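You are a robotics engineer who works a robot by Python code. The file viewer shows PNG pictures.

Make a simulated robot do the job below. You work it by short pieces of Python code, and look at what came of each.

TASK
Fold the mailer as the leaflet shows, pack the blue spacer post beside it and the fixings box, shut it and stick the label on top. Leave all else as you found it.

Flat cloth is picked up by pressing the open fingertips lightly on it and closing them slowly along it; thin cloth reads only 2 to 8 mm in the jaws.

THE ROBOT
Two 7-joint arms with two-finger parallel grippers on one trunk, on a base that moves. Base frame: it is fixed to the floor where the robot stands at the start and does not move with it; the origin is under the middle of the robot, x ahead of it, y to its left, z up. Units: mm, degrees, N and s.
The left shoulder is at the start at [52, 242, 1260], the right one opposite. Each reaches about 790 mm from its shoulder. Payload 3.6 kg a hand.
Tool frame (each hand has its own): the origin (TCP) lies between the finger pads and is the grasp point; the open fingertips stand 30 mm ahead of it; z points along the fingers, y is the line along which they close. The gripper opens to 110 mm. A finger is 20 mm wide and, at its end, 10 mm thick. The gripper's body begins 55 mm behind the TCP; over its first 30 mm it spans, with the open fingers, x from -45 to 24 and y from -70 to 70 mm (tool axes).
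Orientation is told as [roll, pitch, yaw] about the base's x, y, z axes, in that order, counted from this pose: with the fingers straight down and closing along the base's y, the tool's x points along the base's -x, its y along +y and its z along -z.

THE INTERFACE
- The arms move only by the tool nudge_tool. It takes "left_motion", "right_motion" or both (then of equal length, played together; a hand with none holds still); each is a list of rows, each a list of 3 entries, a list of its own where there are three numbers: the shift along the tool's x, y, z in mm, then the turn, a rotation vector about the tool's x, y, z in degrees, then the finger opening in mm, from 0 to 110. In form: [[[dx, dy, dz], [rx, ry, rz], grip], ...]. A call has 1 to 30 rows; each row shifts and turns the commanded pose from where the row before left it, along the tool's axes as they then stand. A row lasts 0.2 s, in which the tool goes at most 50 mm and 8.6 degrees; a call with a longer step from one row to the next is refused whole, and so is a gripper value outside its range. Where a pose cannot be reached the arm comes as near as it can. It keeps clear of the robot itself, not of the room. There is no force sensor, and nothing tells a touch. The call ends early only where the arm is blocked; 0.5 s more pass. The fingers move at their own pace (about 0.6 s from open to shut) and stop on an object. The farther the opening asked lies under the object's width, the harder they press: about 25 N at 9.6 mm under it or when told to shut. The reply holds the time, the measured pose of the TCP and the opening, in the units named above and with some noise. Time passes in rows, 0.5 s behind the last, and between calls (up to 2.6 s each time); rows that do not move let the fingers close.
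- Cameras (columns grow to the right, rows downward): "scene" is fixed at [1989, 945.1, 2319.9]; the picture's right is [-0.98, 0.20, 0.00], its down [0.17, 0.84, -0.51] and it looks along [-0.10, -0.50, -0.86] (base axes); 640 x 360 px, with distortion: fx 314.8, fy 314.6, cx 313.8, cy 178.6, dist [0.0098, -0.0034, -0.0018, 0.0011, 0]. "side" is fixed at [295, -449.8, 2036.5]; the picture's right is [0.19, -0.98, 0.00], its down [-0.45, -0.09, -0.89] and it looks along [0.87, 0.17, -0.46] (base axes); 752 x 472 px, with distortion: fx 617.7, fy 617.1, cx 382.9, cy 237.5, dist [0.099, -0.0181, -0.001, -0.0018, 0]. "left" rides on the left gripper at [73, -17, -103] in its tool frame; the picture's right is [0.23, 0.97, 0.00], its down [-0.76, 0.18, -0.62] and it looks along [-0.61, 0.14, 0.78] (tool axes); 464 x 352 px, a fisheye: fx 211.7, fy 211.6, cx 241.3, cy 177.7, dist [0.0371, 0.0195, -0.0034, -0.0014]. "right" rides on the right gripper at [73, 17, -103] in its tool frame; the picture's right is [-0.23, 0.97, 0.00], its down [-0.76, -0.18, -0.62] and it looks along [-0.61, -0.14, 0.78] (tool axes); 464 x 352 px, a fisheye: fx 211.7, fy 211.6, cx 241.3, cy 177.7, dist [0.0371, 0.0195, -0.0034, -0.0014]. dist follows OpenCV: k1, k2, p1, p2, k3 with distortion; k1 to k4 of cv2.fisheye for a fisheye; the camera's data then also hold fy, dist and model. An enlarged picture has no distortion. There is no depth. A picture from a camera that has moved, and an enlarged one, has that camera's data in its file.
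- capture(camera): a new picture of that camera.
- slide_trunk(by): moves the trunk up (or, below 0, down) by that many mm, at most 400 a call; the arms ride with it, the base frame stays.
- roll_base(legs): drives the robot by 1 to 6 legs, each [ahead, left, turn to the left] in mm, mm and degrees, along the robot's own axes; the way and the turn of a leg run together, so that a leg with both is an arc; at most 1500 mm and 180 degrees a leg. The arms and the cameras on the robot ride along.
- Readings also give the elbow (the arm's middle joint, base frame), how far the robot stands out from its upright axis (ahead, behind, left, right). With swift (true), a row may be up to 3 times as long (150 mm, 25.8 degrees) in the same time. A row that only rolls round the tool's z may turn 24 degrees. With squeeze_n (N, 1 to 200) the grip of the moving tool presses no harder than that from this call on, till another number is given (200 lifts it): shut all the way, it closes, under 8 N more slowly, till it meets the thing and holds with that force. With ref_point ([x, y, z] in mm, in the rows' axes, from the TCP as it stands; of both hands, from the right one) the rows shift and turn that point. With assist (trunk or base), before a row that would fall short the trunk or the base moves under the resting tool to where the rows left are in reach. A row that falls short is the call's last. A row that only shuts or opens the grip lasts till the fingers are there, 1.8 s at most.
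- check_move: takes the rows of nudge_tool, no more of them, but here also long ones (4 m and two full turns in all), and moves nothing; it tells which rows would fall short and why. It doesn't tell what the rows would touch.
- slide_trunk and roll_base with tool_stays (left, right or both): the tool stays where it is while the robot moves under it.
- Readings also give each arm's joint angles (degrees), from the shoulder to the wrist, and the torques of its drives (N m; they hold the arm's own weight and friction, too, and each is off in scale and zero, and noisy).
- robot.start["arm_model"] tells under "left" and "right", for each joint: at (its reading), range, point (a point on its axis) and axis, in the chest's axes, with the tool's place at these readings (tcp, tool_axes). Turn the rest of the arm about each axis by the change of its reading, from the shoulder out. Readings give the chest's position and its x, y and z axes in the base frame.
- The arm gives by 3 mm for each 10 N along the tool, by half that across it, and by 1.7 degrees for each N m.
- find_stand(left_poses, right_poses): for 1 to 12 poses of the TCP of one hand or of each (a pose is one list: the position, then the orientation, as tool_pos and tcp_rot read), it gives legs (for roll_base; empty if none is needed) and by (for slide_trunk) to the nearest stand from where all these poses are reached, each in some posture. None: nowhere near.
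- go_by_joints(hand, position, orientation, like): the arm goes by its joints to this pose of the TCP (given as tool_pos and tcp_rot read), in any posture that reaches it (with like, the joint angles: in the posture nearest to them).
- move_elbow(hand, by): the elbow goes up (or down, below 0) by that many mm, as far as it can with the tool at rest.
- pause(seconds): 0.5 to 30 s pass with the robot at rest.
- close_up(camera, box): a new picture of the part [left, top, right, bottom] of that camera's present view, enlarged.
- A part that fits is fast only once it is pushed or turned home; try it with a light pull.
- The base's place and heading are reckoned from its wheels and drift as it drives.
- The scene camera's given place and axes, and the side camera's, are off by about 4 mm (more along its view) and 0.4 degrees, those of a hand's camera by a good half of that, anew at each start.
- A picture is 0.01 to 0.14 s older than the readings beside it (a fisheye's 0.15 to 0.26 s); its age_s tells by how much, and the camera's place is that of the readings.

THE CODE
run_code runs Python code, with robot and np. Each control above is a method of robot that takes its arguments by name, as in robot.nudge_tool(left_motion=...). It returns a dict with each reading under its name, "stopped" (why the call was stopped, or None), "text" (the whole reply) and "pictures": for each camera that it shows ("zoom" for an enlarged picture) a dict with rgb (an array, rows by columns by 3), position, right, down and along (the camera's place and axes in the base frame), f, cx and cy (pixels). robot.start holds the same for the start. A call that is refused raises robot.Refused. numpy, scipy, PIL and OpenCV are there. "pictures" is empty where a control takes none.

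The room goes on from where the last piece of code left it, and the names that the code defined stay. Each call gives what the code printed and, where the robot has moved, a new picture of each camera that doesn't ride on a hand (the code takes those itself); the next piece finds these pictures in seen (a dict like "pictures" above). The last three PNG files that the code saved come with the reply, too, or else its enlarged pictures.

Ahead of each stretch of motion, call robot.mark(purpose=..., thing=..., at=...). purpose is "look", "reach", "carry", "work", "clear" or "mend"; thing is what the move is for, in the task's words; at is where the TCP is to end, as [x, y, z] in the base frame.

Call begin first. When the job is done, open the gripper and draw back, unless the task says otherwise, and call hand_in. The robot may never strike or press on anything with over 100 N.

Request:
begin()

```text
The code runs in /workdir/runs/start0.
time_s: 0.0
left_tool_pos: [386.0, 143.5, 927.2]
left_tcp_rot: [0.0, 0.0, 0.0]
left_width: 109.9
left_joint angles: [86.6, 37.1, -107.4, 114.2, -131.1, 86.2, -124.5]
left_joint torques: [13.17, 0.85, 5.94, 1.34, 0.04, 0.06, -0.02]
left_elbow: [314.7, 408.7, 1212.9]
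right_tool_pos: [431.7, -181.8, 933.1]
right_tcp_rot: [0.1, 0.1, -0.1]
right_width: 109.9
right_joint angles: [87.9, 40.8, -106.1, 106.2, -126.2, 85.1, -136.6]
right_joint torques: [14.32, 0.4, 7.14, 0.75, -0.08, 0.02, 0.03]
right_elbow: [302.7, -425.1, 1224.1]
trunk travel left (down, up): [-375.0, 388.0]
robot x, y, heading: [0.6, -0.3, -0.1]
stands out: [491.0, 321.0, 476.0, 494.0]
chest position: [33.3, -0.6, 1262.3]
chest axes: [[0.996, 0.0, -0.0891], [0.0, 1.0, 0.0], [0.0891, 0.0, 0.996]]
at 0 s; pictures: scene, side
```

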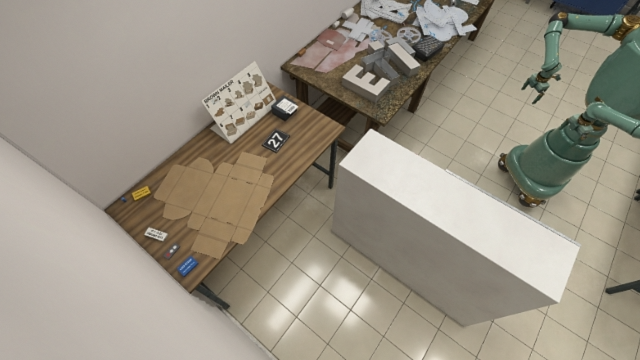

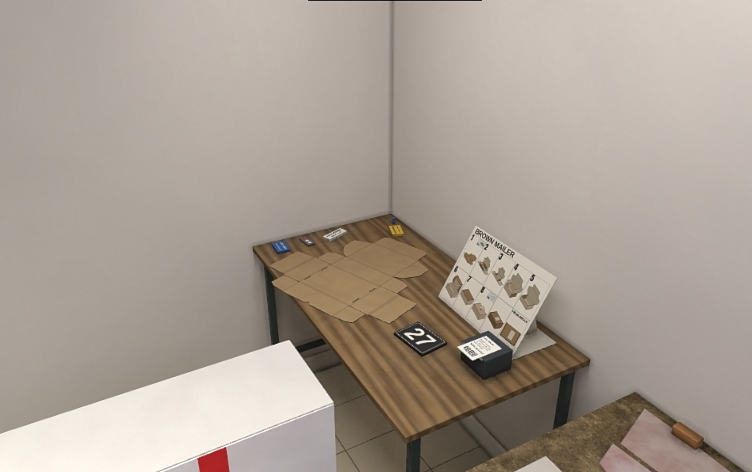

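```python
from PIL import Image
import cv2
print(robot.start.keys())
for k,v in robot.start['pictures'].items():
    print(k, {a:b for a,b in v.items() if a!='rgb'})
print(robot.start['arm_model'])
def save(p,name):
    Image.fromarray(p['rgb'].astype(np.uint8)).save(name)
r=robot.close_up(camera='side',box=[430,215,570,355]); save(r['pictures']['zoom'],'a.png'); print({a:b for a,b in r['pictures']['zoom'].items() if a!='rgb'}, r['pictures']['zoom']['rgb'].shape)
r=robot.close_up(camera='scene',box=[195,55,305,150]); save(r['pictures']['zoom'],'b.png')
r=robot.close_up(camera='scene',box=[100,130,300,300]); save(r['pictures']['zoom'],'c.png')
```

```text
dict_keys(['stopped', 'text', 'time_s', 'left_tool_pos', 'left_tcp_rot', 'left_width', 'left_joint angles', 'left_joint torques', 'left_elbow', 'right_tool_pos', 'right_tcp_rot', 'right_width', 'right_joint angles', 'right_joint torques', 'right_elbow', 'trunk travel left (down, up)', 'robot x, y, heading', 'stands out', 'chest position', 'chest axes', 'pictures', 'arm_model'])
scene {'position': array([1989. ,  945.1, 2319.9]), 'right': array([-0.9794,  0.2017,  0.    ]), 'down': array([ 0.1739,  0.8446, -0.5063]), 'along': array([-0.1021, -0.4959, -0.8624]), 'f': 314.8, 'cx': 313.8, 'cy': 178.6, 'fy': 314.6, 'dist': array([ 0.0098, -0.0034, -0.0018,  0.0011,  0.    ]), 'model': 'radial', 'age_s': 0.092}
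right {'position': array([ 359.2, -165.7, 1037.2]), 'right': array([2.278e-01, 9.737e-01, 3.000e-04]), 'down': array([ 0.7623, -0.1786,  0.6221]), 'along': array([ 0.6059, -0.1416, -0.7828]), 'f': 211.7, 'cx': 241.3, 'cy': 177.7, 'fy': 211.6, 'dist': array([ 0.0371,  0.0195, -0.0034, -0.0014]), 'model': 'fisheye', 'age_s': 0.207}
left {'position': array([ 310.6,  126.8, 1031.6]), 'right': array([-0.2268,  0.9739, -0.0012]), 'down': array([0.761 , 0.1779, 0.6239]), 'along': array([ 0.6078,  0.1405, -0.7815]), 'f': 211.7, 'cx': 241.3, 'cy': 177.7, 'fy': 211.6, 'dist': array([ 0.0371,  0.0195, -0.0034, -0.0014]), 'model': 'fisheye', 'age_s': 0.24}
side {'position': array([ 295. , -449.8, 2036.5]), 'right': array([ 0.187 , -0.9824,  0.    ]), 'down': array([-0.4523, -0.0861, -0.8877]), 'along': array([ 0.8721,  0.166 , -0.4604]), 'f': 617.7, 'cx': 382.9, 'cy': 237.5, 'fy': 617.1, 'dist': array([ 0.099 , -0.0181, -0.001 , -0.0018,  0.    ]), 'model': 'radial', 'age_s': 0.067}
{'left': {'at': [86.56, 37.11, -107.44, 114.16, -131.14, 86.18, -124.5], 'range': [[-66.0, 170.0], [-23.0, 147.0], [-147.0, 147.0], [2.0, 144.0], [-164.0, 164.0], [-164.0, 164.0], [-172.0, 172.0]], 'point': [[19.4, 173.7, 0.2], [19.4, 241.7, 0.2], [93.9, 298.2, -4.2], [284.0, 407.8, -24.3], [328.6, 328.0, -55.8], [364.3, 143.7, -111.6], [369.2, 143.7, -166.4]], 'axis': [[0.0, -1.0, 0.0], [0.0596, 0.0, 0.9982], [-0.7961, -0.6033, 0.0475], [-0.2373, 0.2389, -0.9416], [-0.1822, 0.9411, 0.2847], [0.6663, 0.4905, 0.5617], [-0.0891, 0.0002, 0.996]], 'slides': [False, False, False, False, False, False, False], 'tcp': [381.2, 143.7, -300.8], 'tool_axes': [[-0.996, 0.0, -0.0891], [0.0, 1.0, -0.0002], [0.0891, -0.0002, -0.996]]}, 'right': {'at': [87.88, 40.77, -106.13, 106.23, -126.17, 85.11, -136.56], 'range': [[-66.0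, 170.0], [-23.0, 147.0], [-147.0, 147.0], [2.0, 144.0], [-164.0, 164.0], [-164.0, 164.0], [-172.0, 172.0]], 'point': [[19.4, -173.7, 0.2], [19.4, -241.7, 0.2], [90.2, -302.8, -2.4], [273.5, -424.2, -17.2], [334.8, -355.4, -46.3], [409.3, -182.8, -101.3], [414.2, -182.8, -156.1]], 'axis': [[0.0, -1.0, 0.0], [-0.0365, 0.0, -0.9993], [0.7569, -0.653, -0.0276], [0.2164, 0.2105, 0.9533], [0.3806, 0.881, -0.2809], [-0.5487, 0.6292, -0.5505], [0.0885, 0.0007, -0.9961]], 'slides': [False, False, False, False, False, False, False], 'tcp': [426.1, -182.7, -290.5], 'tool_axes': [[-0.9961, 0.0002, -0.0885], [0.0002, 1.0, 0.0007], [0.0885, 0.0007, -0.9961]]}}
{'position': array([ 295. , -449.8, 2036.5]), 'right': array([ 0.187 , -0.9824,  0.    ]), 'down': array([-0.4523, -0.0861, -0.8877]), 'along': array([ 0.8721,  0.166 , -0.4604]), 'f': 2084.6, 'cx': -16.8, 'cy': 75.9, 'age_s': 0.067} (472, 752, 3)
at 0 s; pictures: a.png, b.png, c.png
```

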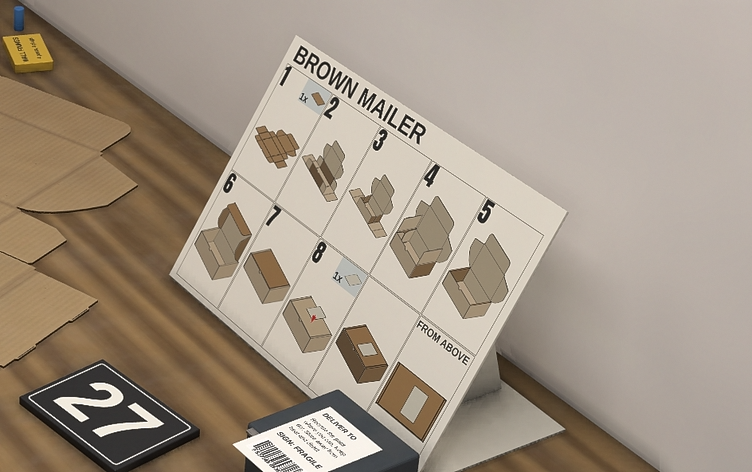

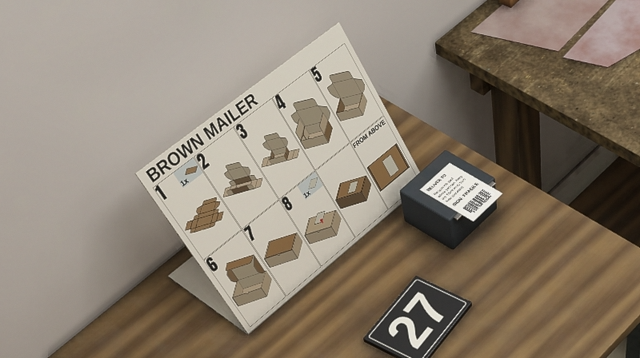

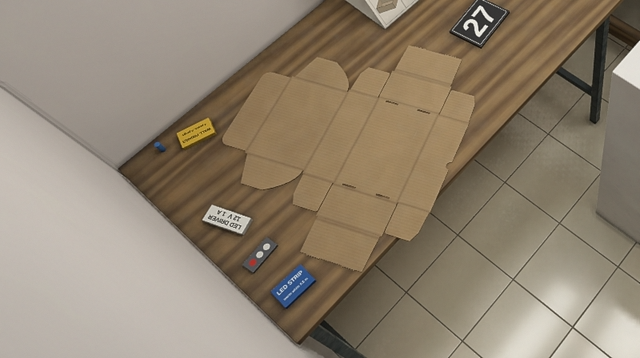

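```python
def zoom(cam,box,name=None,up=1):
    p=robot.close_up(camera=cam,box=box)['pictures']['zoom']
    if name:
        im=Image.fromarray(p['rgb'].astype(np.uint8))
        if up!=1: im=im.resize((int(im.width*up),int(im.height*up)),Image.LANCZOS)
        im.save(name)
    return p
p=zoom('side',[450,228,520,272],'a.png',1.6);print(p['f'])
p=zoom('side',[485,255,555,315],'b.png',1.6);print(p['f'])
p=zoom('side',[438,268,528,345],'c.png',1.6);print(p['f'])
```

```text
6620.7
4865.1
3790.0
at 0 s; pictures: a.png, b.png, c.png
```

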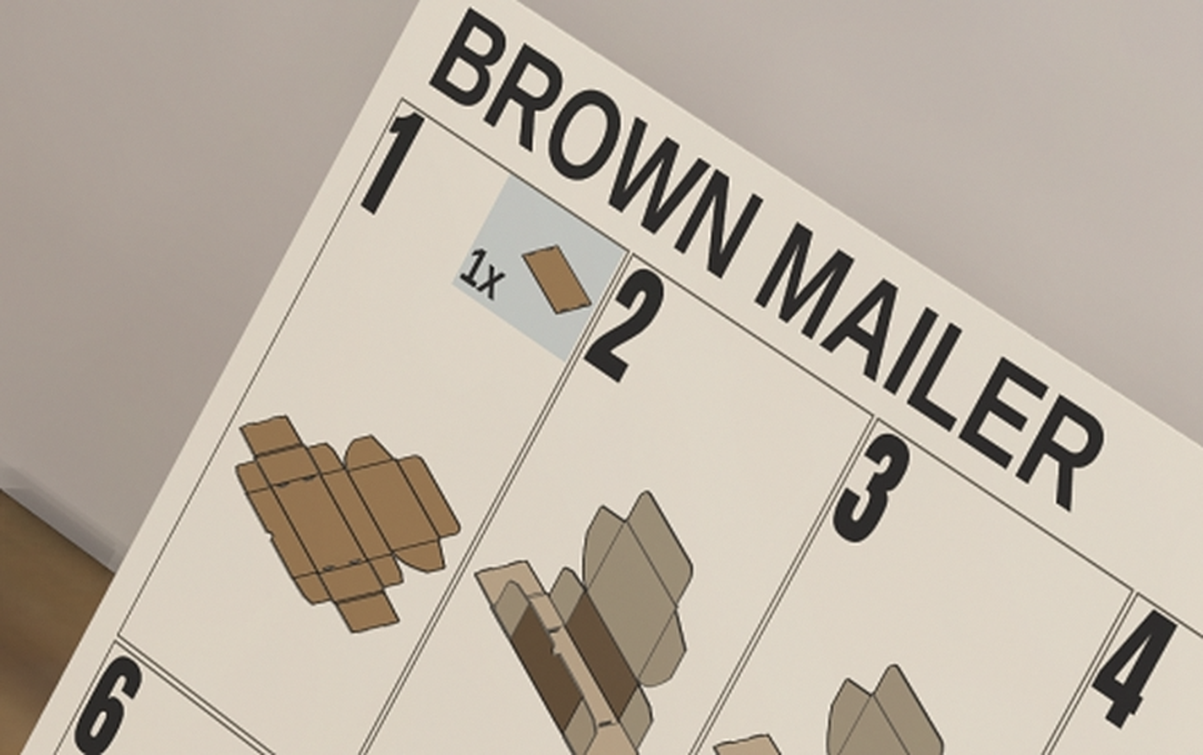

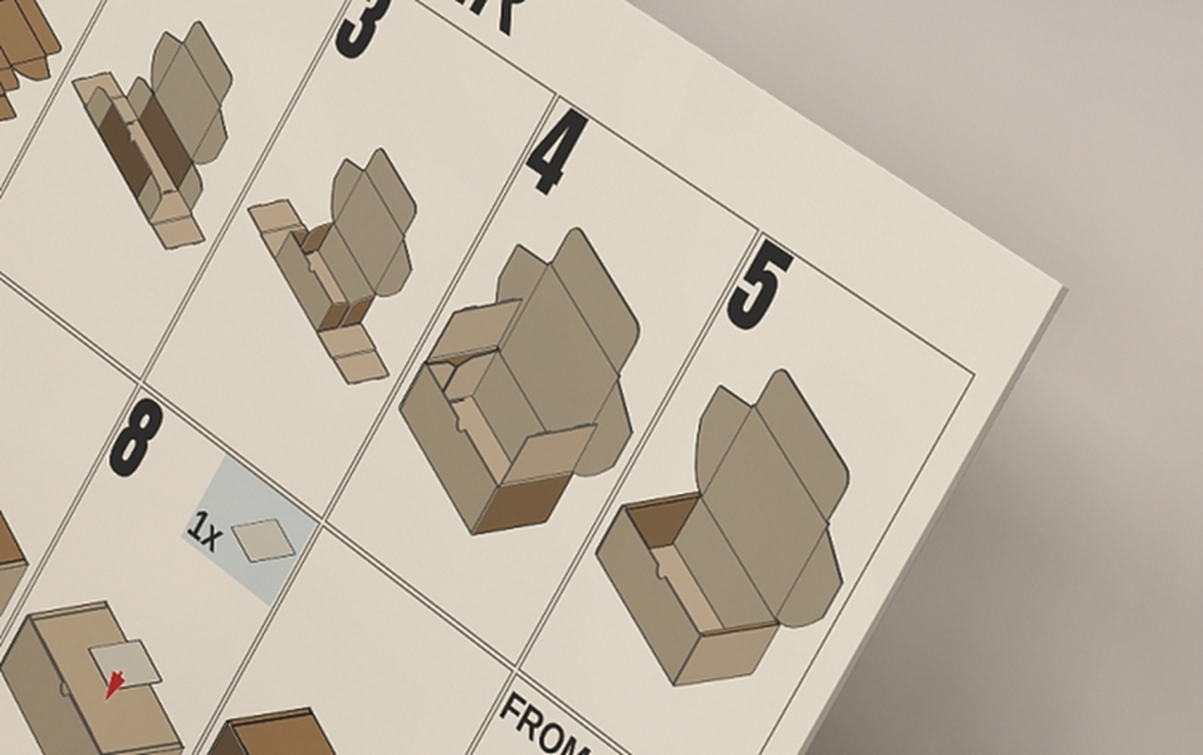

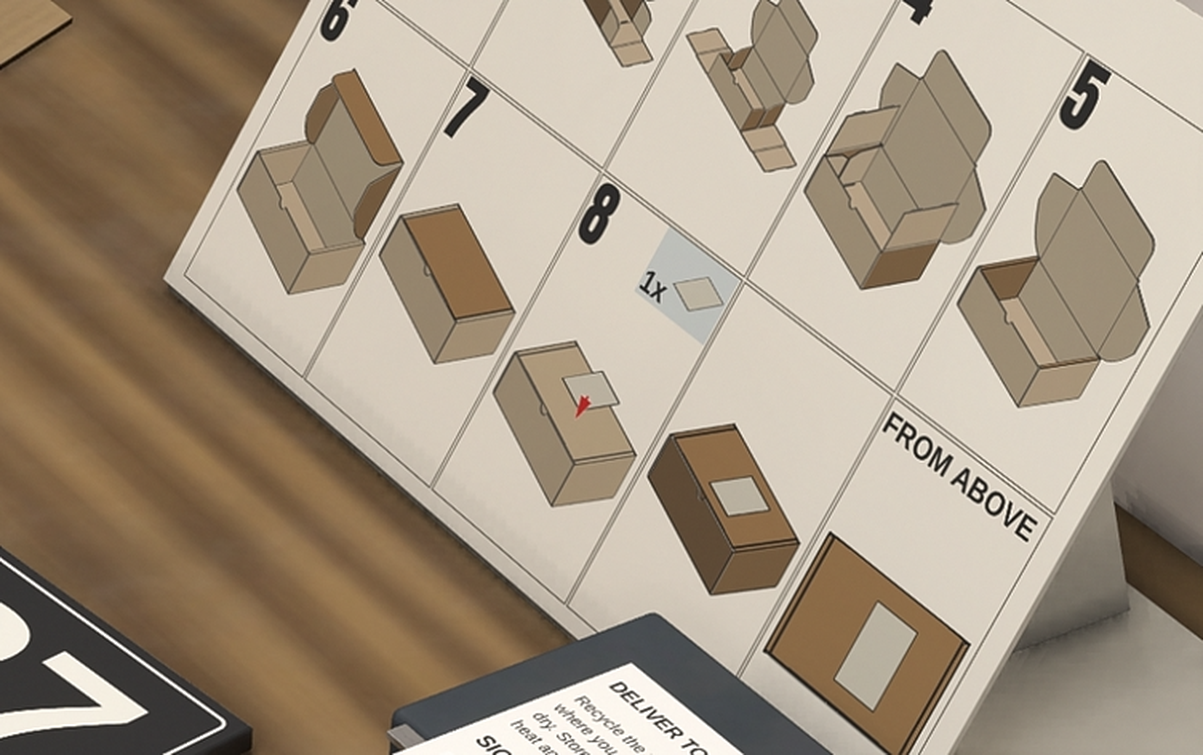

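```python
pS=zoom('side',[245,205,445,330],'a.png',2);
pC=zoom('scene',[140,140,290,265],'b.png',2);
pL=zoom('side',[445,320,535,385],'c.png',1.5);
```

```text
at 0 s; pictures: a.png, b.png, c.png
```

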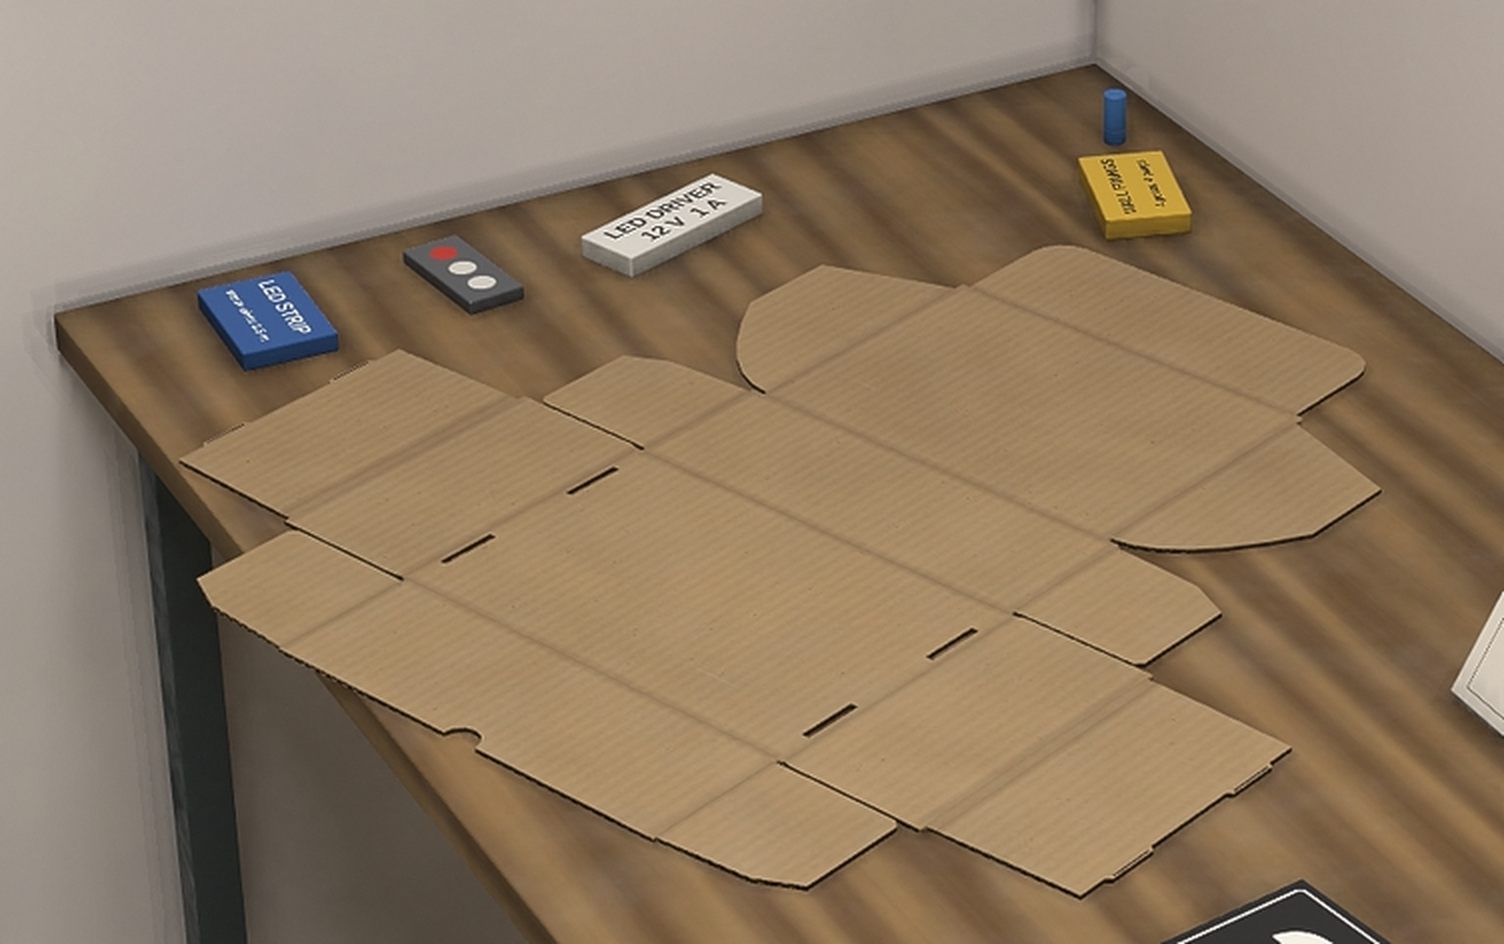

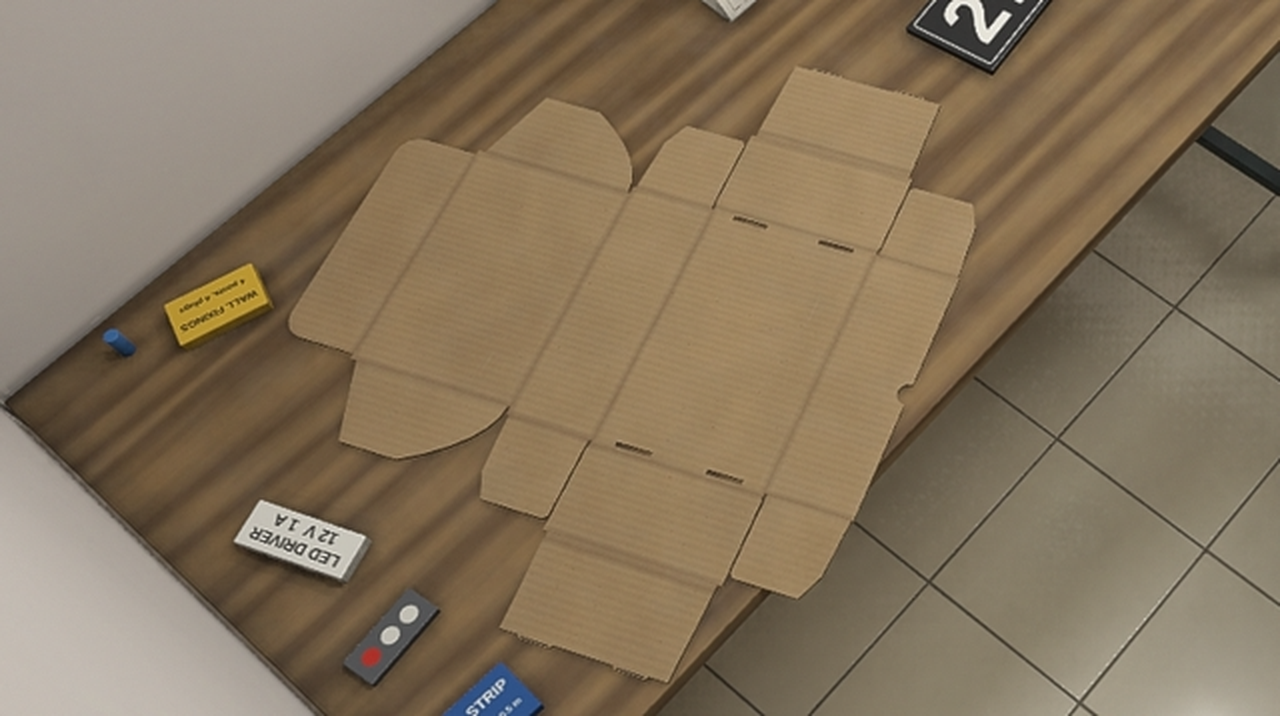

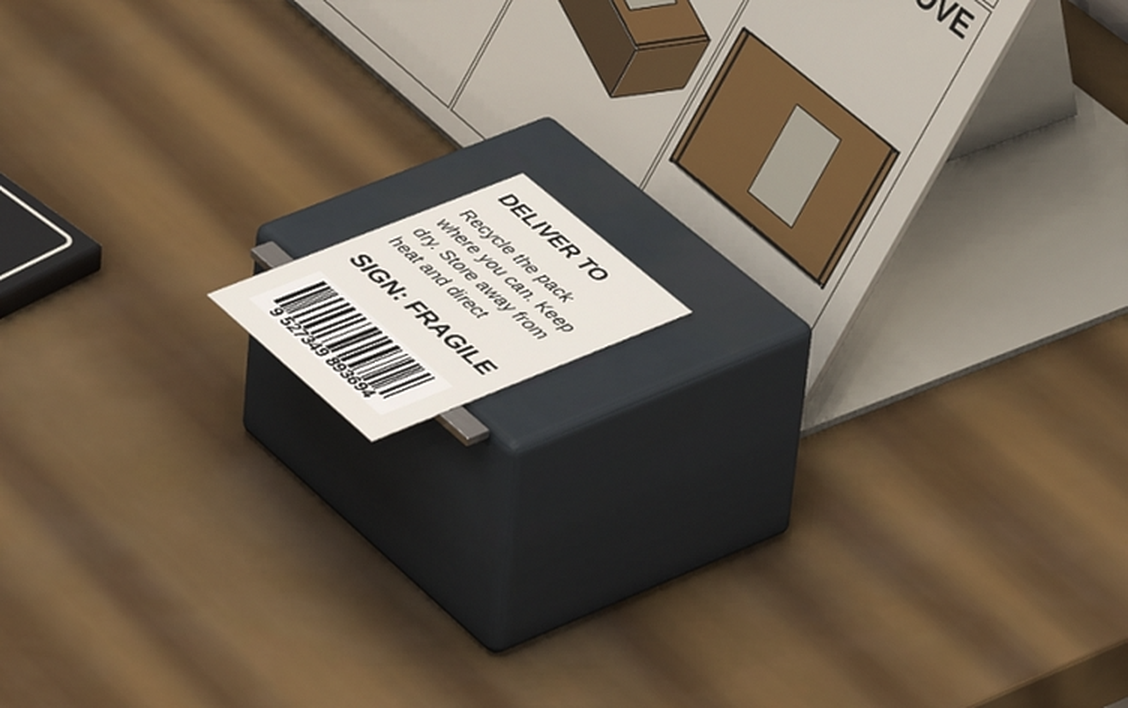

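```python
np.set_printoptions(precision=1,suppress=True,linewidth=160)
from scipy.spatial.transform import Rotation as Rot
def ray(p,uv,up=1):
    u=(uv[0]+0.5)/up-0.5; v=(uv[1]+0.5)/up-0.5
    f=p['f']; fy=p.get('fy',f)
    x=(u-p['cx'])/f; y=(v-p['cy'])/fy
    if 'dist' in p and p.get('dist') is not None:
        K=np.array([[f,0,p['cx']],[0,fy,p['cy']],[0,0,1.]])
        pt=np.array([[[u,v]]],float)
        if p['model']=='fisheye':
            x,y=cv2.fisheye.undistortPoints(pt,K,np.array(p['dist'],float).reshape(4,1))[0,0]
        else:
            x,y=cv2.undistortPoints(pt,K,np.array(p['dist'],float))[0,0]
    d=x*np.array(p['right'])+y*np.array(p['down'])+np.array(p['along'])
    return np.array(p['position'],float),d/np.linalg.norm(d)
def tri(*rays):
    A=np.zeros((3,3));b=np.zeros(3)
    for o,d in rays:
        M=np.eye(3)-np.outer(d,d);A+=M;b+=M@o
    X=np.linalg.solve(A,b)
    return X,[round(float(np.linalg.norm((np.eye(3)-np.outer(d,d))@(X-o))),1) for o,d in rays]
def onz(p,uv,z,up=1):
    o,d=ray(p,uv,up); return o+d*(z-o[2])/d[2]
def proj(p,X,up=1):
    X=np.atleast_2d(np.array(X,float))-np.array(p['position'])
    c=np.stack([X@np.array(p['right']),X@np.array(p['down']),X@np.array(p['along'])],1)
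    f=p['f'];fy=p.get('fy',f)
    if 'dist' in p and p.get('dist') is not None:
        d=np.array(p['dist'],float)
        if p['model']=='fisheye':
            r=np.hypot(c[:,0],c[:,1]);th=np.arctan2(r,c[:,2])
            td=th*(1+d[0]*th**2+d[1]*th**4+d[2]*th**6+d[3]*th**8)
            x=c[:,0]/np.maximum(r,1e-9)*td;y=c[:,1]/np.maximum(r,1e-9)*td
        else:
            a=c[:,0]/c[:,2];b=c[:,1]/c[:,2];r2=a*a+b*b
            k=1+d[0]*r2+d[1]*r2**2+d[4]*r2**3
            x=a*k+2*d[2]*a*b+d[3]*(r2+2*a*a);y=b*k+d[2]*(r2+2*b*b)+2*d[3]*a*b
    else:
        x=c[:,0]/c[:,2];y=c[:,1]/c[:,2]
    uv=np.stack([x*f+p['cx'],y*fy+p['cy']],1)
    return (uv+0.5)*up-0.5
pairs={'base_FL':((402,579),(764,495)),'base_FR':((780,762),(878,253)),'base_BL':((643,448),(588,440)),'base_BR':((1015,613),(713,207)),
'rollL_F':((179,461),(668,682)),'rollL_B':((398,349),(500,628)),'rollR_F':((1081,896),(941,104)),'rollR_B':((1291,748),(797,68)),
'wingL':((824,265),(339,440)),'wingR':((1381,490),(547,98)),'tabcorner':((1096,64),(6,402)),'post':((1114,94),(111,335))}
for k,(a,b) in pairs.items():
    print(k,tri(ray(pS,a,2),ray(pC,b,2)))
```

```text
base_FL (array([2259.9,  257.8,  772.7]), [0.1, 0.1])
base_FR (array([2129.7,   25.8,  773.7]), [0.5, 0.5])
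base_BL (array([2415.4,  170.6,  772.6]), [0.3, 0.3])
base_BR (array([2285.3,  -60.1,  773.4]), [0.3, 0.3])
rollL_F (array([2355.2,  413.9,  772.1]), [0.2, 0.2])
rollL_B (array([2497.2,  335.8,  772.7]), [0.3, 0.3])
rollR_F (array([2046.3, -137.3,  774.4]), [0.7, 0.7])
rollR_B (array([2188.6, -215. ,  772.5]), [1.4, 1.4])
wingL (array([2642.6,  123. ,  772.1]), [0.3, 0.3])
wingR (array([2445.4, -228.3,  772.2]), [0.3, 0.3])
tabcorner (array([2953.6,   17.2,  767.3]), [0.4, 0.4])
post (array([2843.9,  -14.1,  801.1]), [0.5, 0.5])
at 0 s; pictures: none, as the robot has not moved
```

```python
def ortho(p,origin,ex,ey,xr,yr,s=2.0,name=None,grid=50):
    # picture: columns along ex, rows along -ey
    xs=np.arange(xr[0],xr[1],1/s); ys=np.arange(yr[1],yr[0],-1/s)
    XX,YY=np.meshgrid(xs,ys)
    P=np.array(origin,float)+XX[...,None]*np.array(ex)+YY[...,None]*np.array(ey)
    uv=proj(p,P.reshape(-1,3)).reshape(XX.shape+(2,)).astype(np.float32)
    im=cv2.remap(p['rgb'].astype(np.uint8),uv[...,0],uv[...,1],cv2.INTER_CUBIC)
    im=np.ascontiguousarray(im)
    if grid:
        for x in np.arange(np.ceil(xr[0]/grid)*grid,xr[1],grid):
            for y in np.arange(np.ceil(yr[0]/grid)*grid,yr[1],grid):
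                c=(int(round((x-xr[0])*s)),int(round((yr[1]-y)*s)))
                cv2.drawMarker(im,c,(0,255,255),cv2.MARKER_CROSS,6,1)
            cv2.putText(im,str(int(x)),(int((x-xr[0])*s)-12,12),cv2.FONT_HERSHEY_SIMPLEX,0.4,(255,255,0),1)
        for y in np.arange(np.ceil(yr[0]/grid)*grid,yr[1],grid):
            cv2.putText(im,str(int(y)),(2,int((yr[1]-y)*s)+4),cv2.FONT_HERSHEY_SIMPLEX,0.4,(255,255,0),1)
    if name: Image.fromarray(im).save(name)
    return im
FL,FR,BL,BR=[tri(ray(pS,pairs[k][0],2),ray(pC,pairs[k][1],2))[0] for k in ['base_FL','base_FR','base_BL','base_BR']]
C0=(FL+FR+BL+BR)/4; ex=(FR-FL+BR-BL); ex[2]=0; ex/=np.linalg.norm(ex); ey=np.cross([0,0,1],ex)
print(C0,ex,ey,np.degrees(np.arctan2(ey[1],ey[0])))
C0[2]=773
ortho(pC,C0,ex,ey,(-340,340),(-210,480),1.8,'a.png');
ortho(pS,C0,ex,ey,(-340,340),(-210,480),1.8,'b.png');
sc=robot.capture(camera='scene')['pictures']['scene']; sd=robot.capture(camera='side')['pictures']['side']
zoom('scene',[260,0,640,360],'c.png',2);
```

```text
[2272.6   98.5  773.1] [-0.5 -0.9  0. ] [ 0.9 -0.5  0. ] -29.364833941461082
at 0 s; pictures: a.png, b.png, c.png
```

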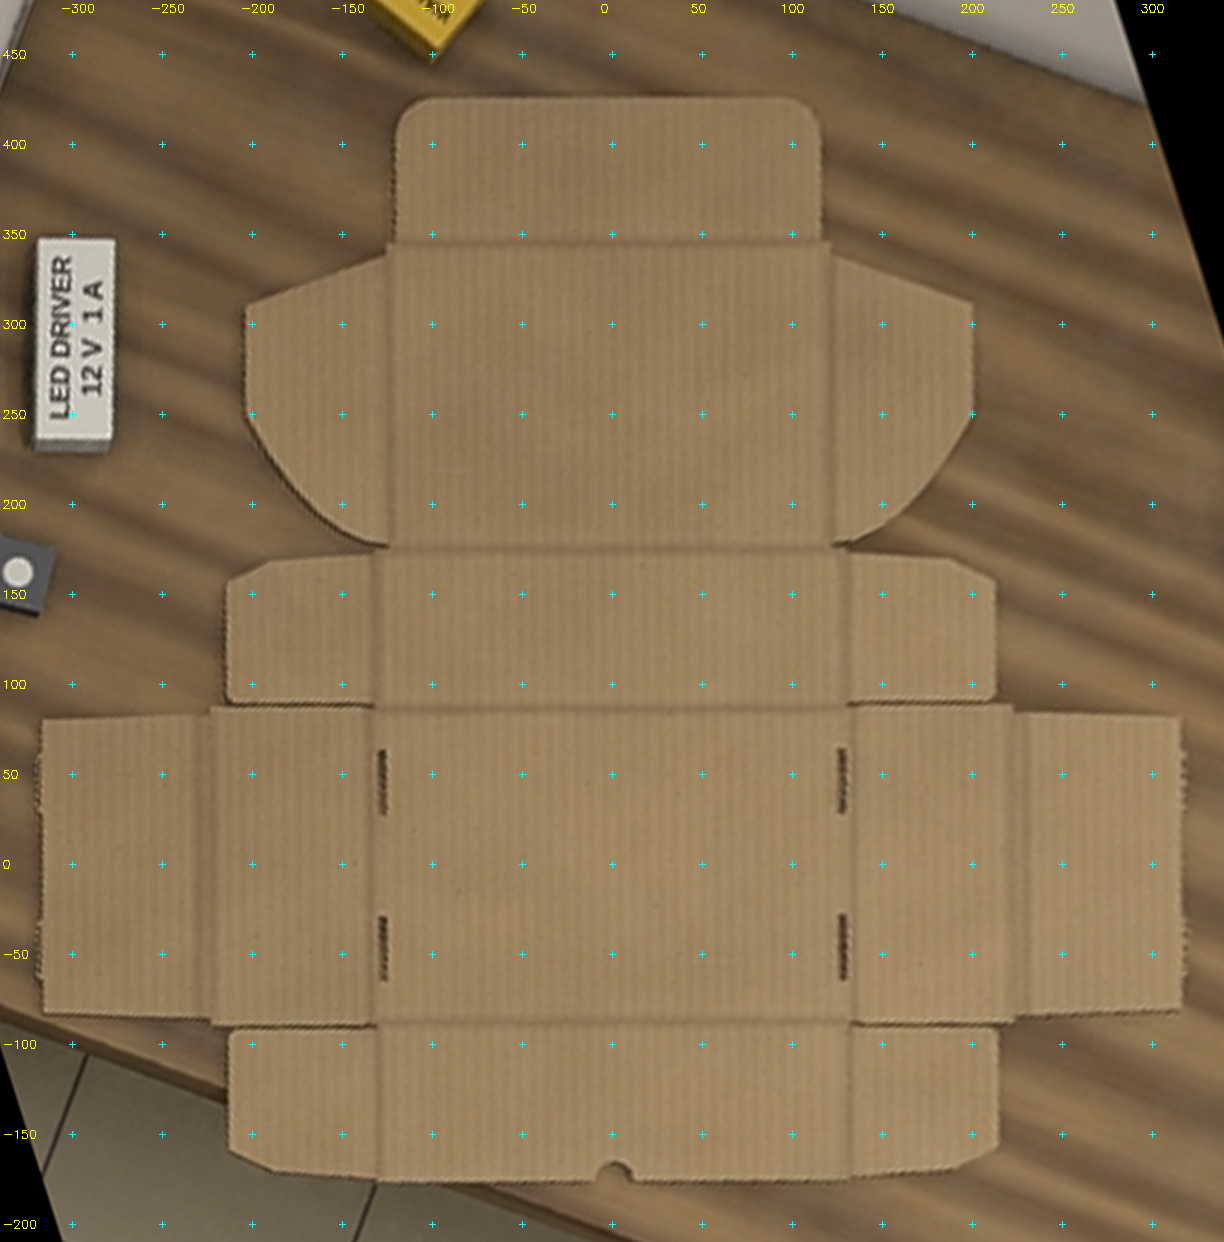

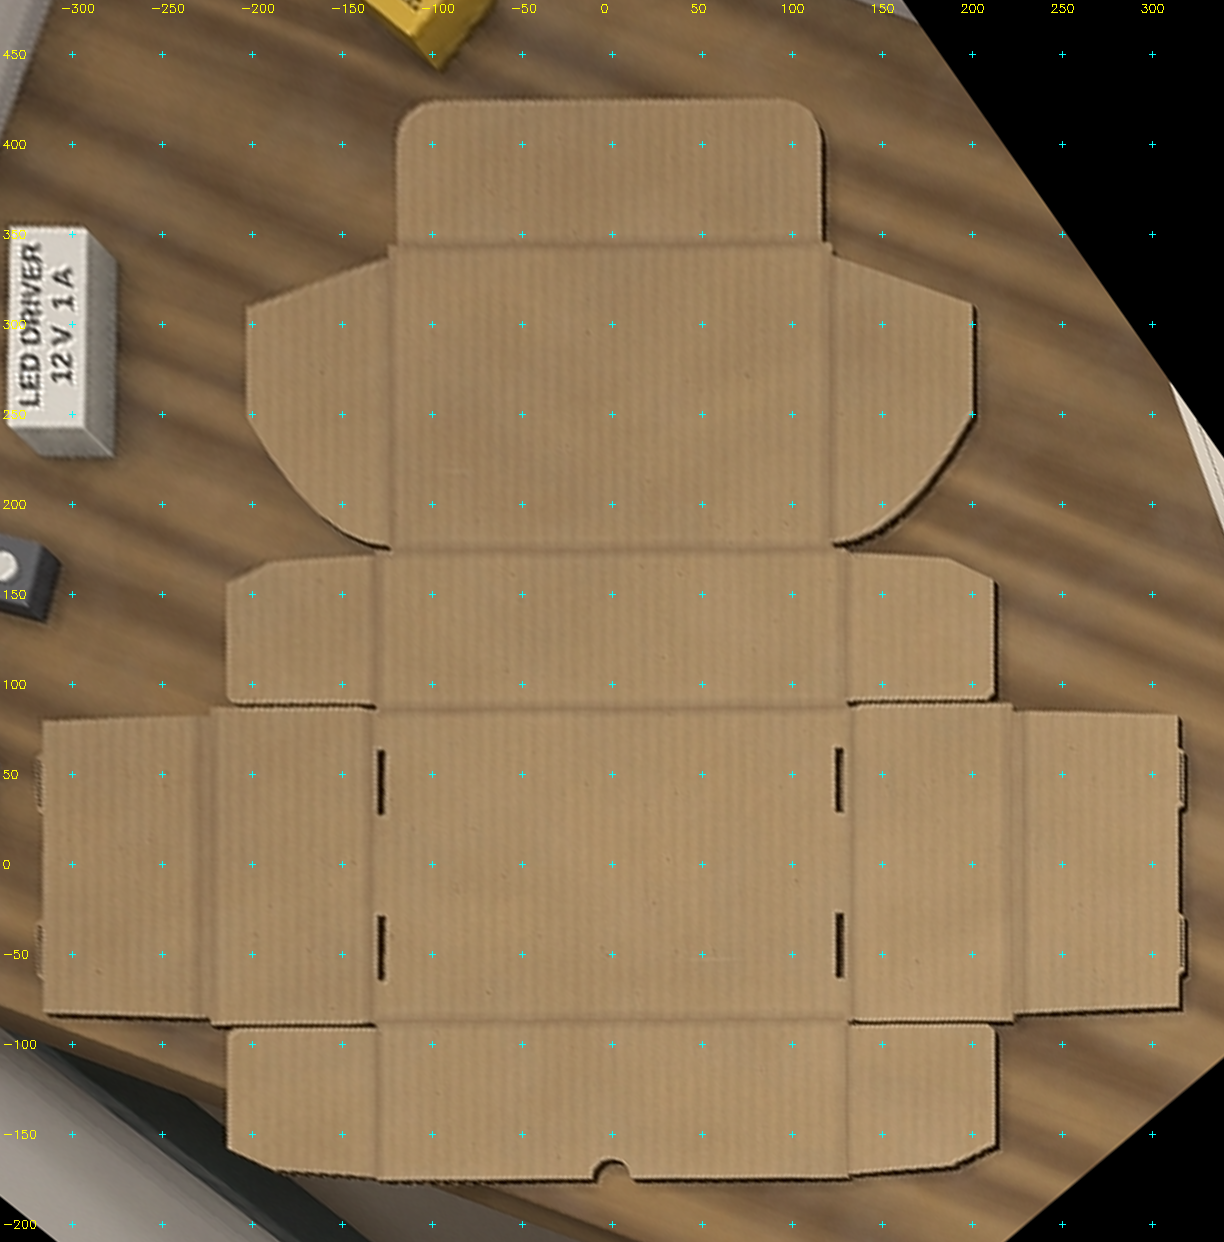

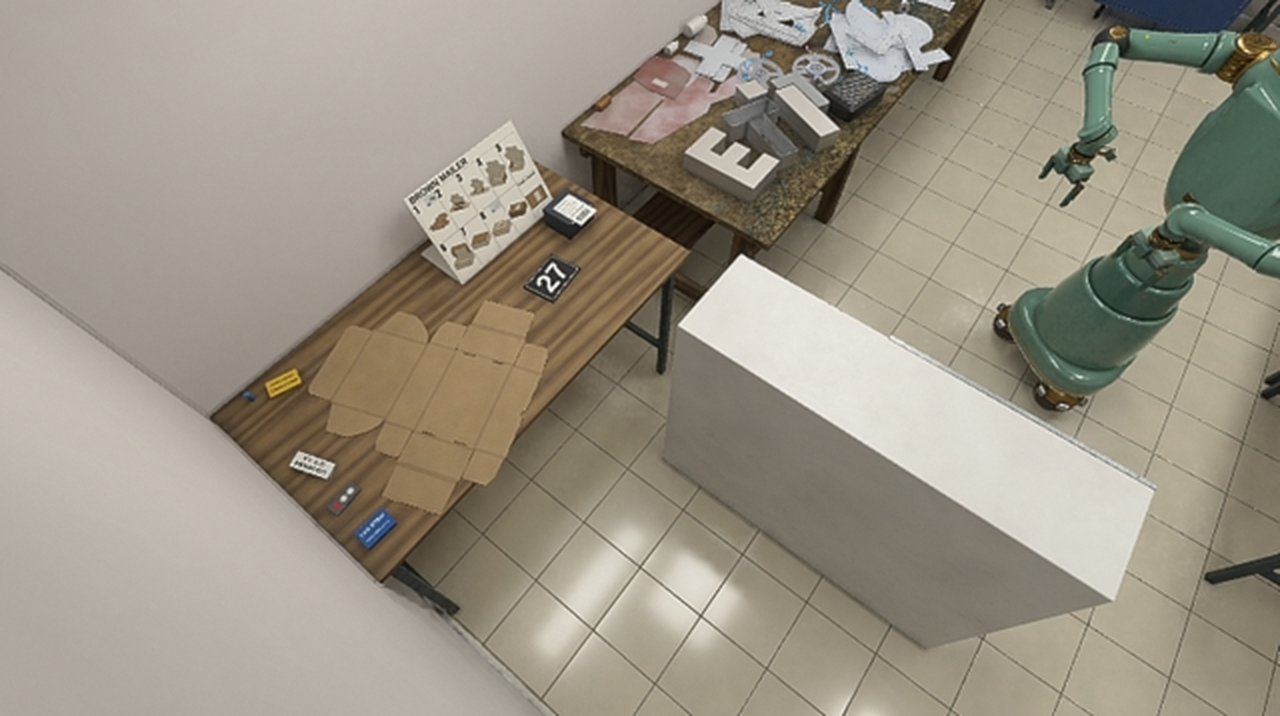

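```python
# scene px
cab={'A':((371.3,128.5),(334,404)),'B':((339,164),(290,341))}
for k,(a,b) in cab.items(): print(k,tri(ray(sc,a),ray(sd,b)))
zc=tri(ray(sc,cab['B'][0]),ray(sd,cab['B'][1]))[0][2]
for uv in [(371.3,128.5),(339,164),(558,302),(580,245)]: print('top',onz(sc,uv,zc))
for uv in [(331,229),(464,326)]: print('floor',onz(sc,uv,0))
for uv in [(104,209),(190,292),(345,125)]: print('table',onz(sc,uv,770))
for uv in [(252,247),(407,440),(590,362),(391,213)]: print('table s',onz(sd,uv,770))
for uv in [(228,309),(277,359),(331,188),(606,291),(640,278),(501,160),(528,203)]: print('floor',uv,onz(sc,uv,0))
for uv in [(281,66),(383,124),(493,0)]: print('t2',onz(sc,uv,800))
print(tri(ray(sc,(281,66)),ray(sd,(634,393))))
hl=robot.capture(camera='left')['pictures']['left']; hr=robot.capture(camera='right')['pictures']['right']
im=np.hstack([hl['rgb'],hr['rgb']]); Image.fromarray(im.astype(np.uint8)).resize((1856,704),Image.LANCZOS).save('a.png')
ortho(sc,[0,0,0],[1,0,0],[0,1,0],(-1200,3200),(-1500,2200),0.3,'b.png',grid=250);
```

```text
A (array([1446.8, -103.2,  941.9]), [2.6, 2.6])
B (array([1679.5,   89.5,  939.1]), [1.6, 1.6])
top [1444.6 -102.6  939.1]
top [1678.7   91.   939.1]
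top [962.2 932.1 939.1]
top [724.8 733.7 939.1]
floor [1675.    85.8   -0. ]
floor [963.1 934.8   0. ]
table [2952.6   13.4  770. ]
table [2502.1  544.   770. ]
table [1532.6 -292.   770. ]
table s [2501.2  543.4  770. ]
table s [1533.2 -281.   770. ]
table s [1971.9 -800.8  770. ]
table s [2953.6   16.5  770. ]
floor (228, 309) [2502.2  511.4    0. ]
floor (277, 359) [2215.3  874.6    0. ]
floor (331, 188) [1591.4 -270.     0. ]
floor (606, 291) [-105.9  924.9    0. ]
floor (640, 278) [-400.7  894.5    0. ]
floor (501, 160) [  62.7 -240.7    0. ]
floor (528, 203) [ 56.9 190.    0. ]
t2 [1850.3 -879.2  800. ]
t2 [1308.2 -227.7  800. ]
t2 [   10.6 -1308.5   800. ]
(array([1847.5, -910.7,  772.6]), [0.9, 0.9])
at 0 s; pictures: a.png, b.png
```

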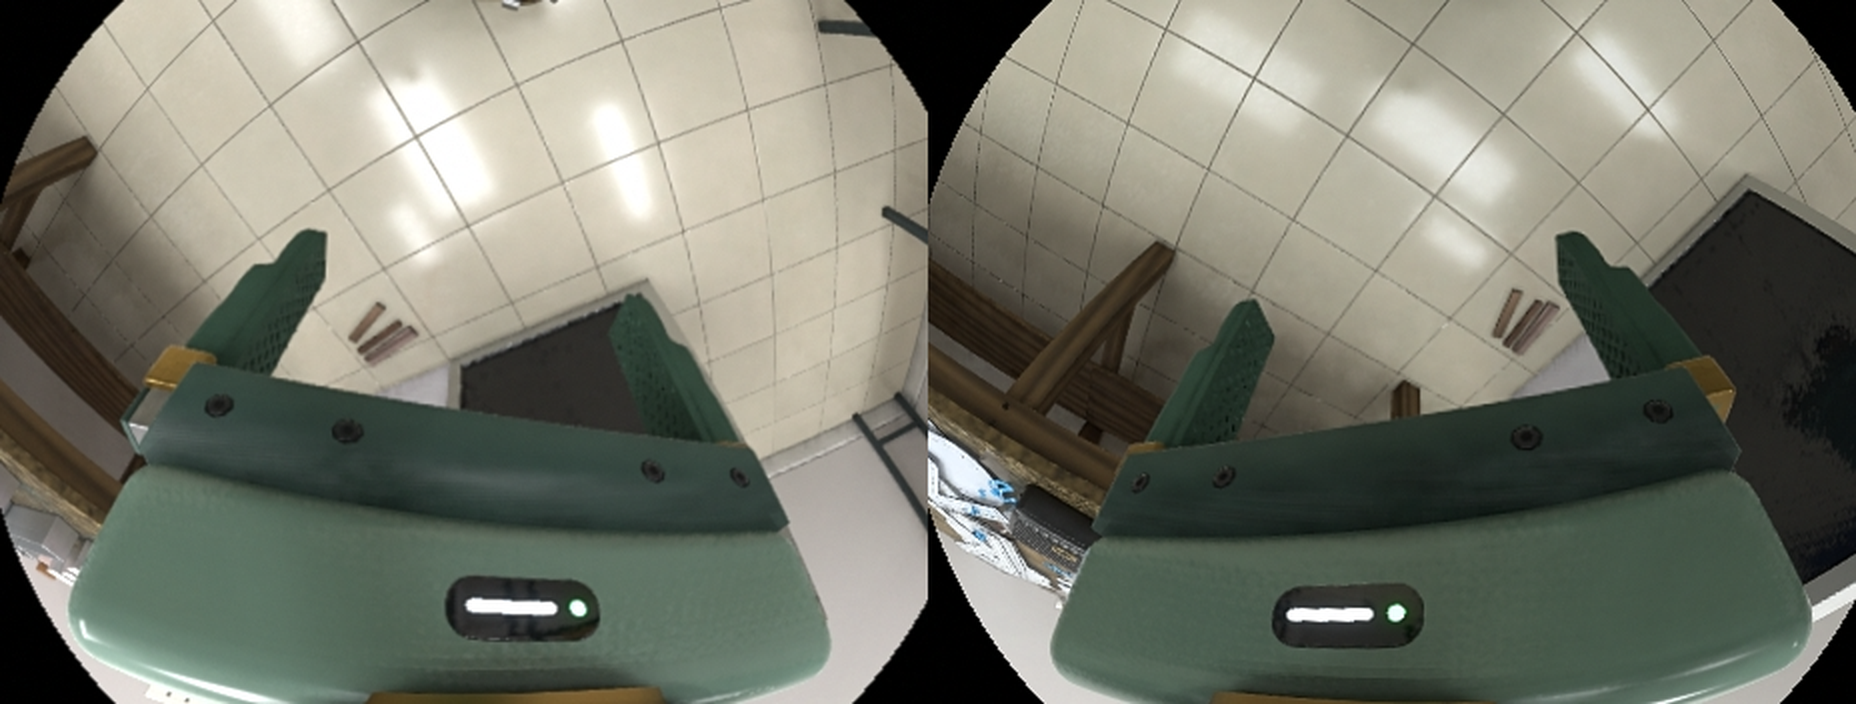

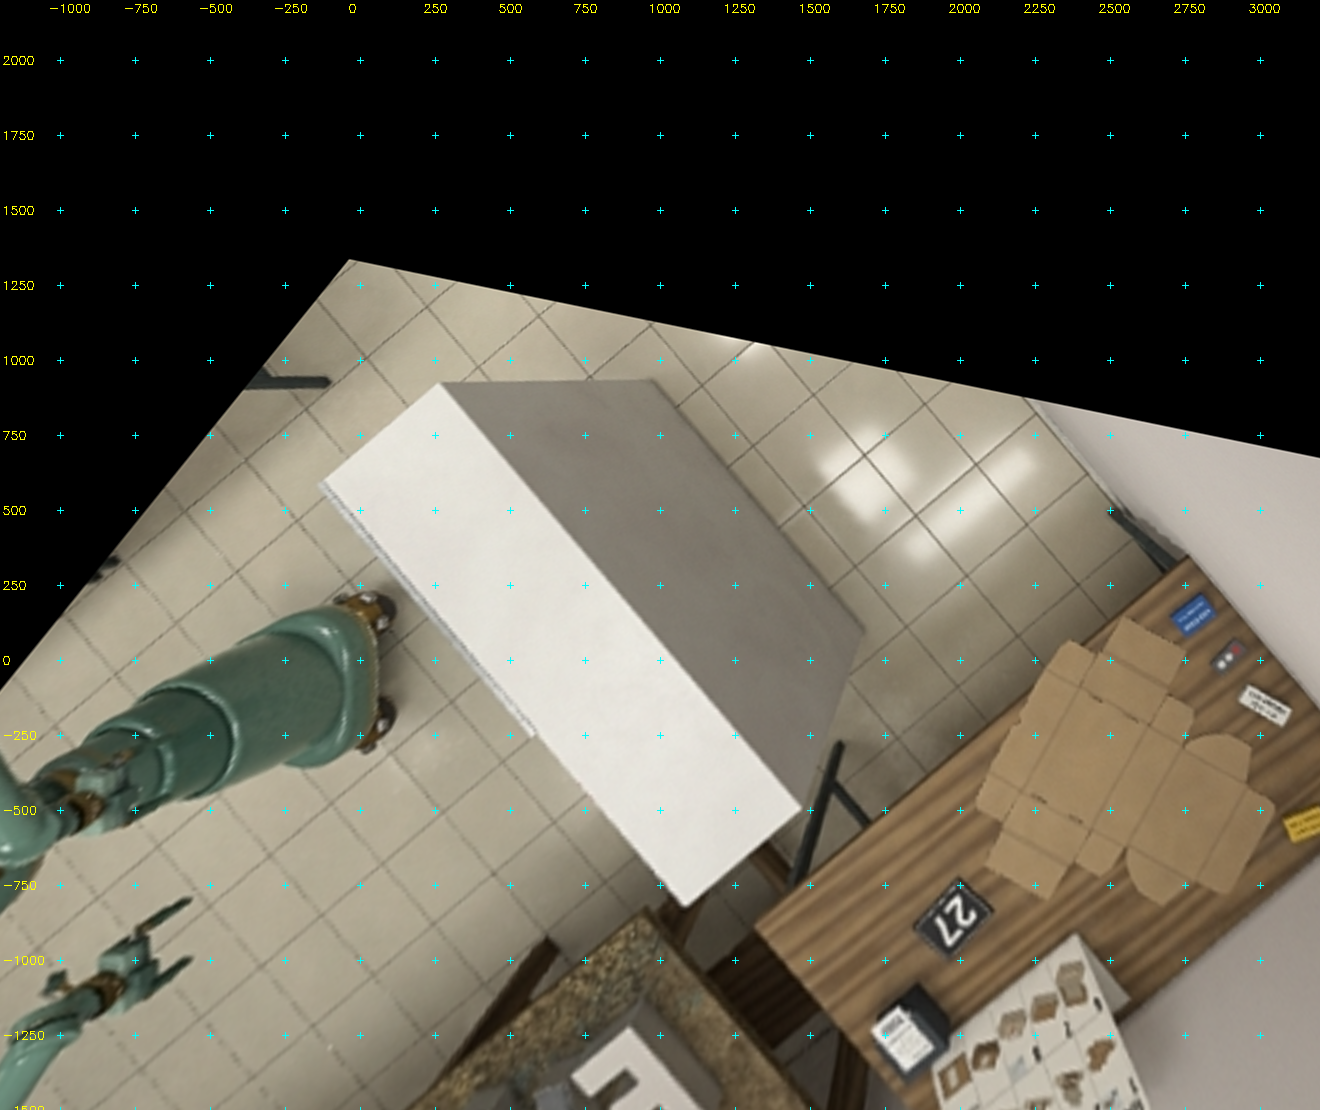

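```python
th=np.radians(40.5); U=np.array([np.cos(th),np.sin(th),0]); V=np.array([np.sin(th),-np.cos(th),0])
def room(p): p=np.array(p,float); return np.array([p[:2]@V[:2],p[:2]@U[:2]])
# picture: right = -U , up = V
ortho(hl,[0,0,0],-U,V,(-2600,1200),(-2400,1400),0.3,'a.png',grid=250);
ortho(sc,[0,0,0],-U,V,(-2600,1200),(-2400,2000),0.28,'b.png',grid=250);
p=zoom('left',[330,0,464,300],'c.png',2.5)
print(p['rgb'].shape)
```

```text
(464, 464, 3)
at 0 s; pictures: a.png, b.png, c.png
```

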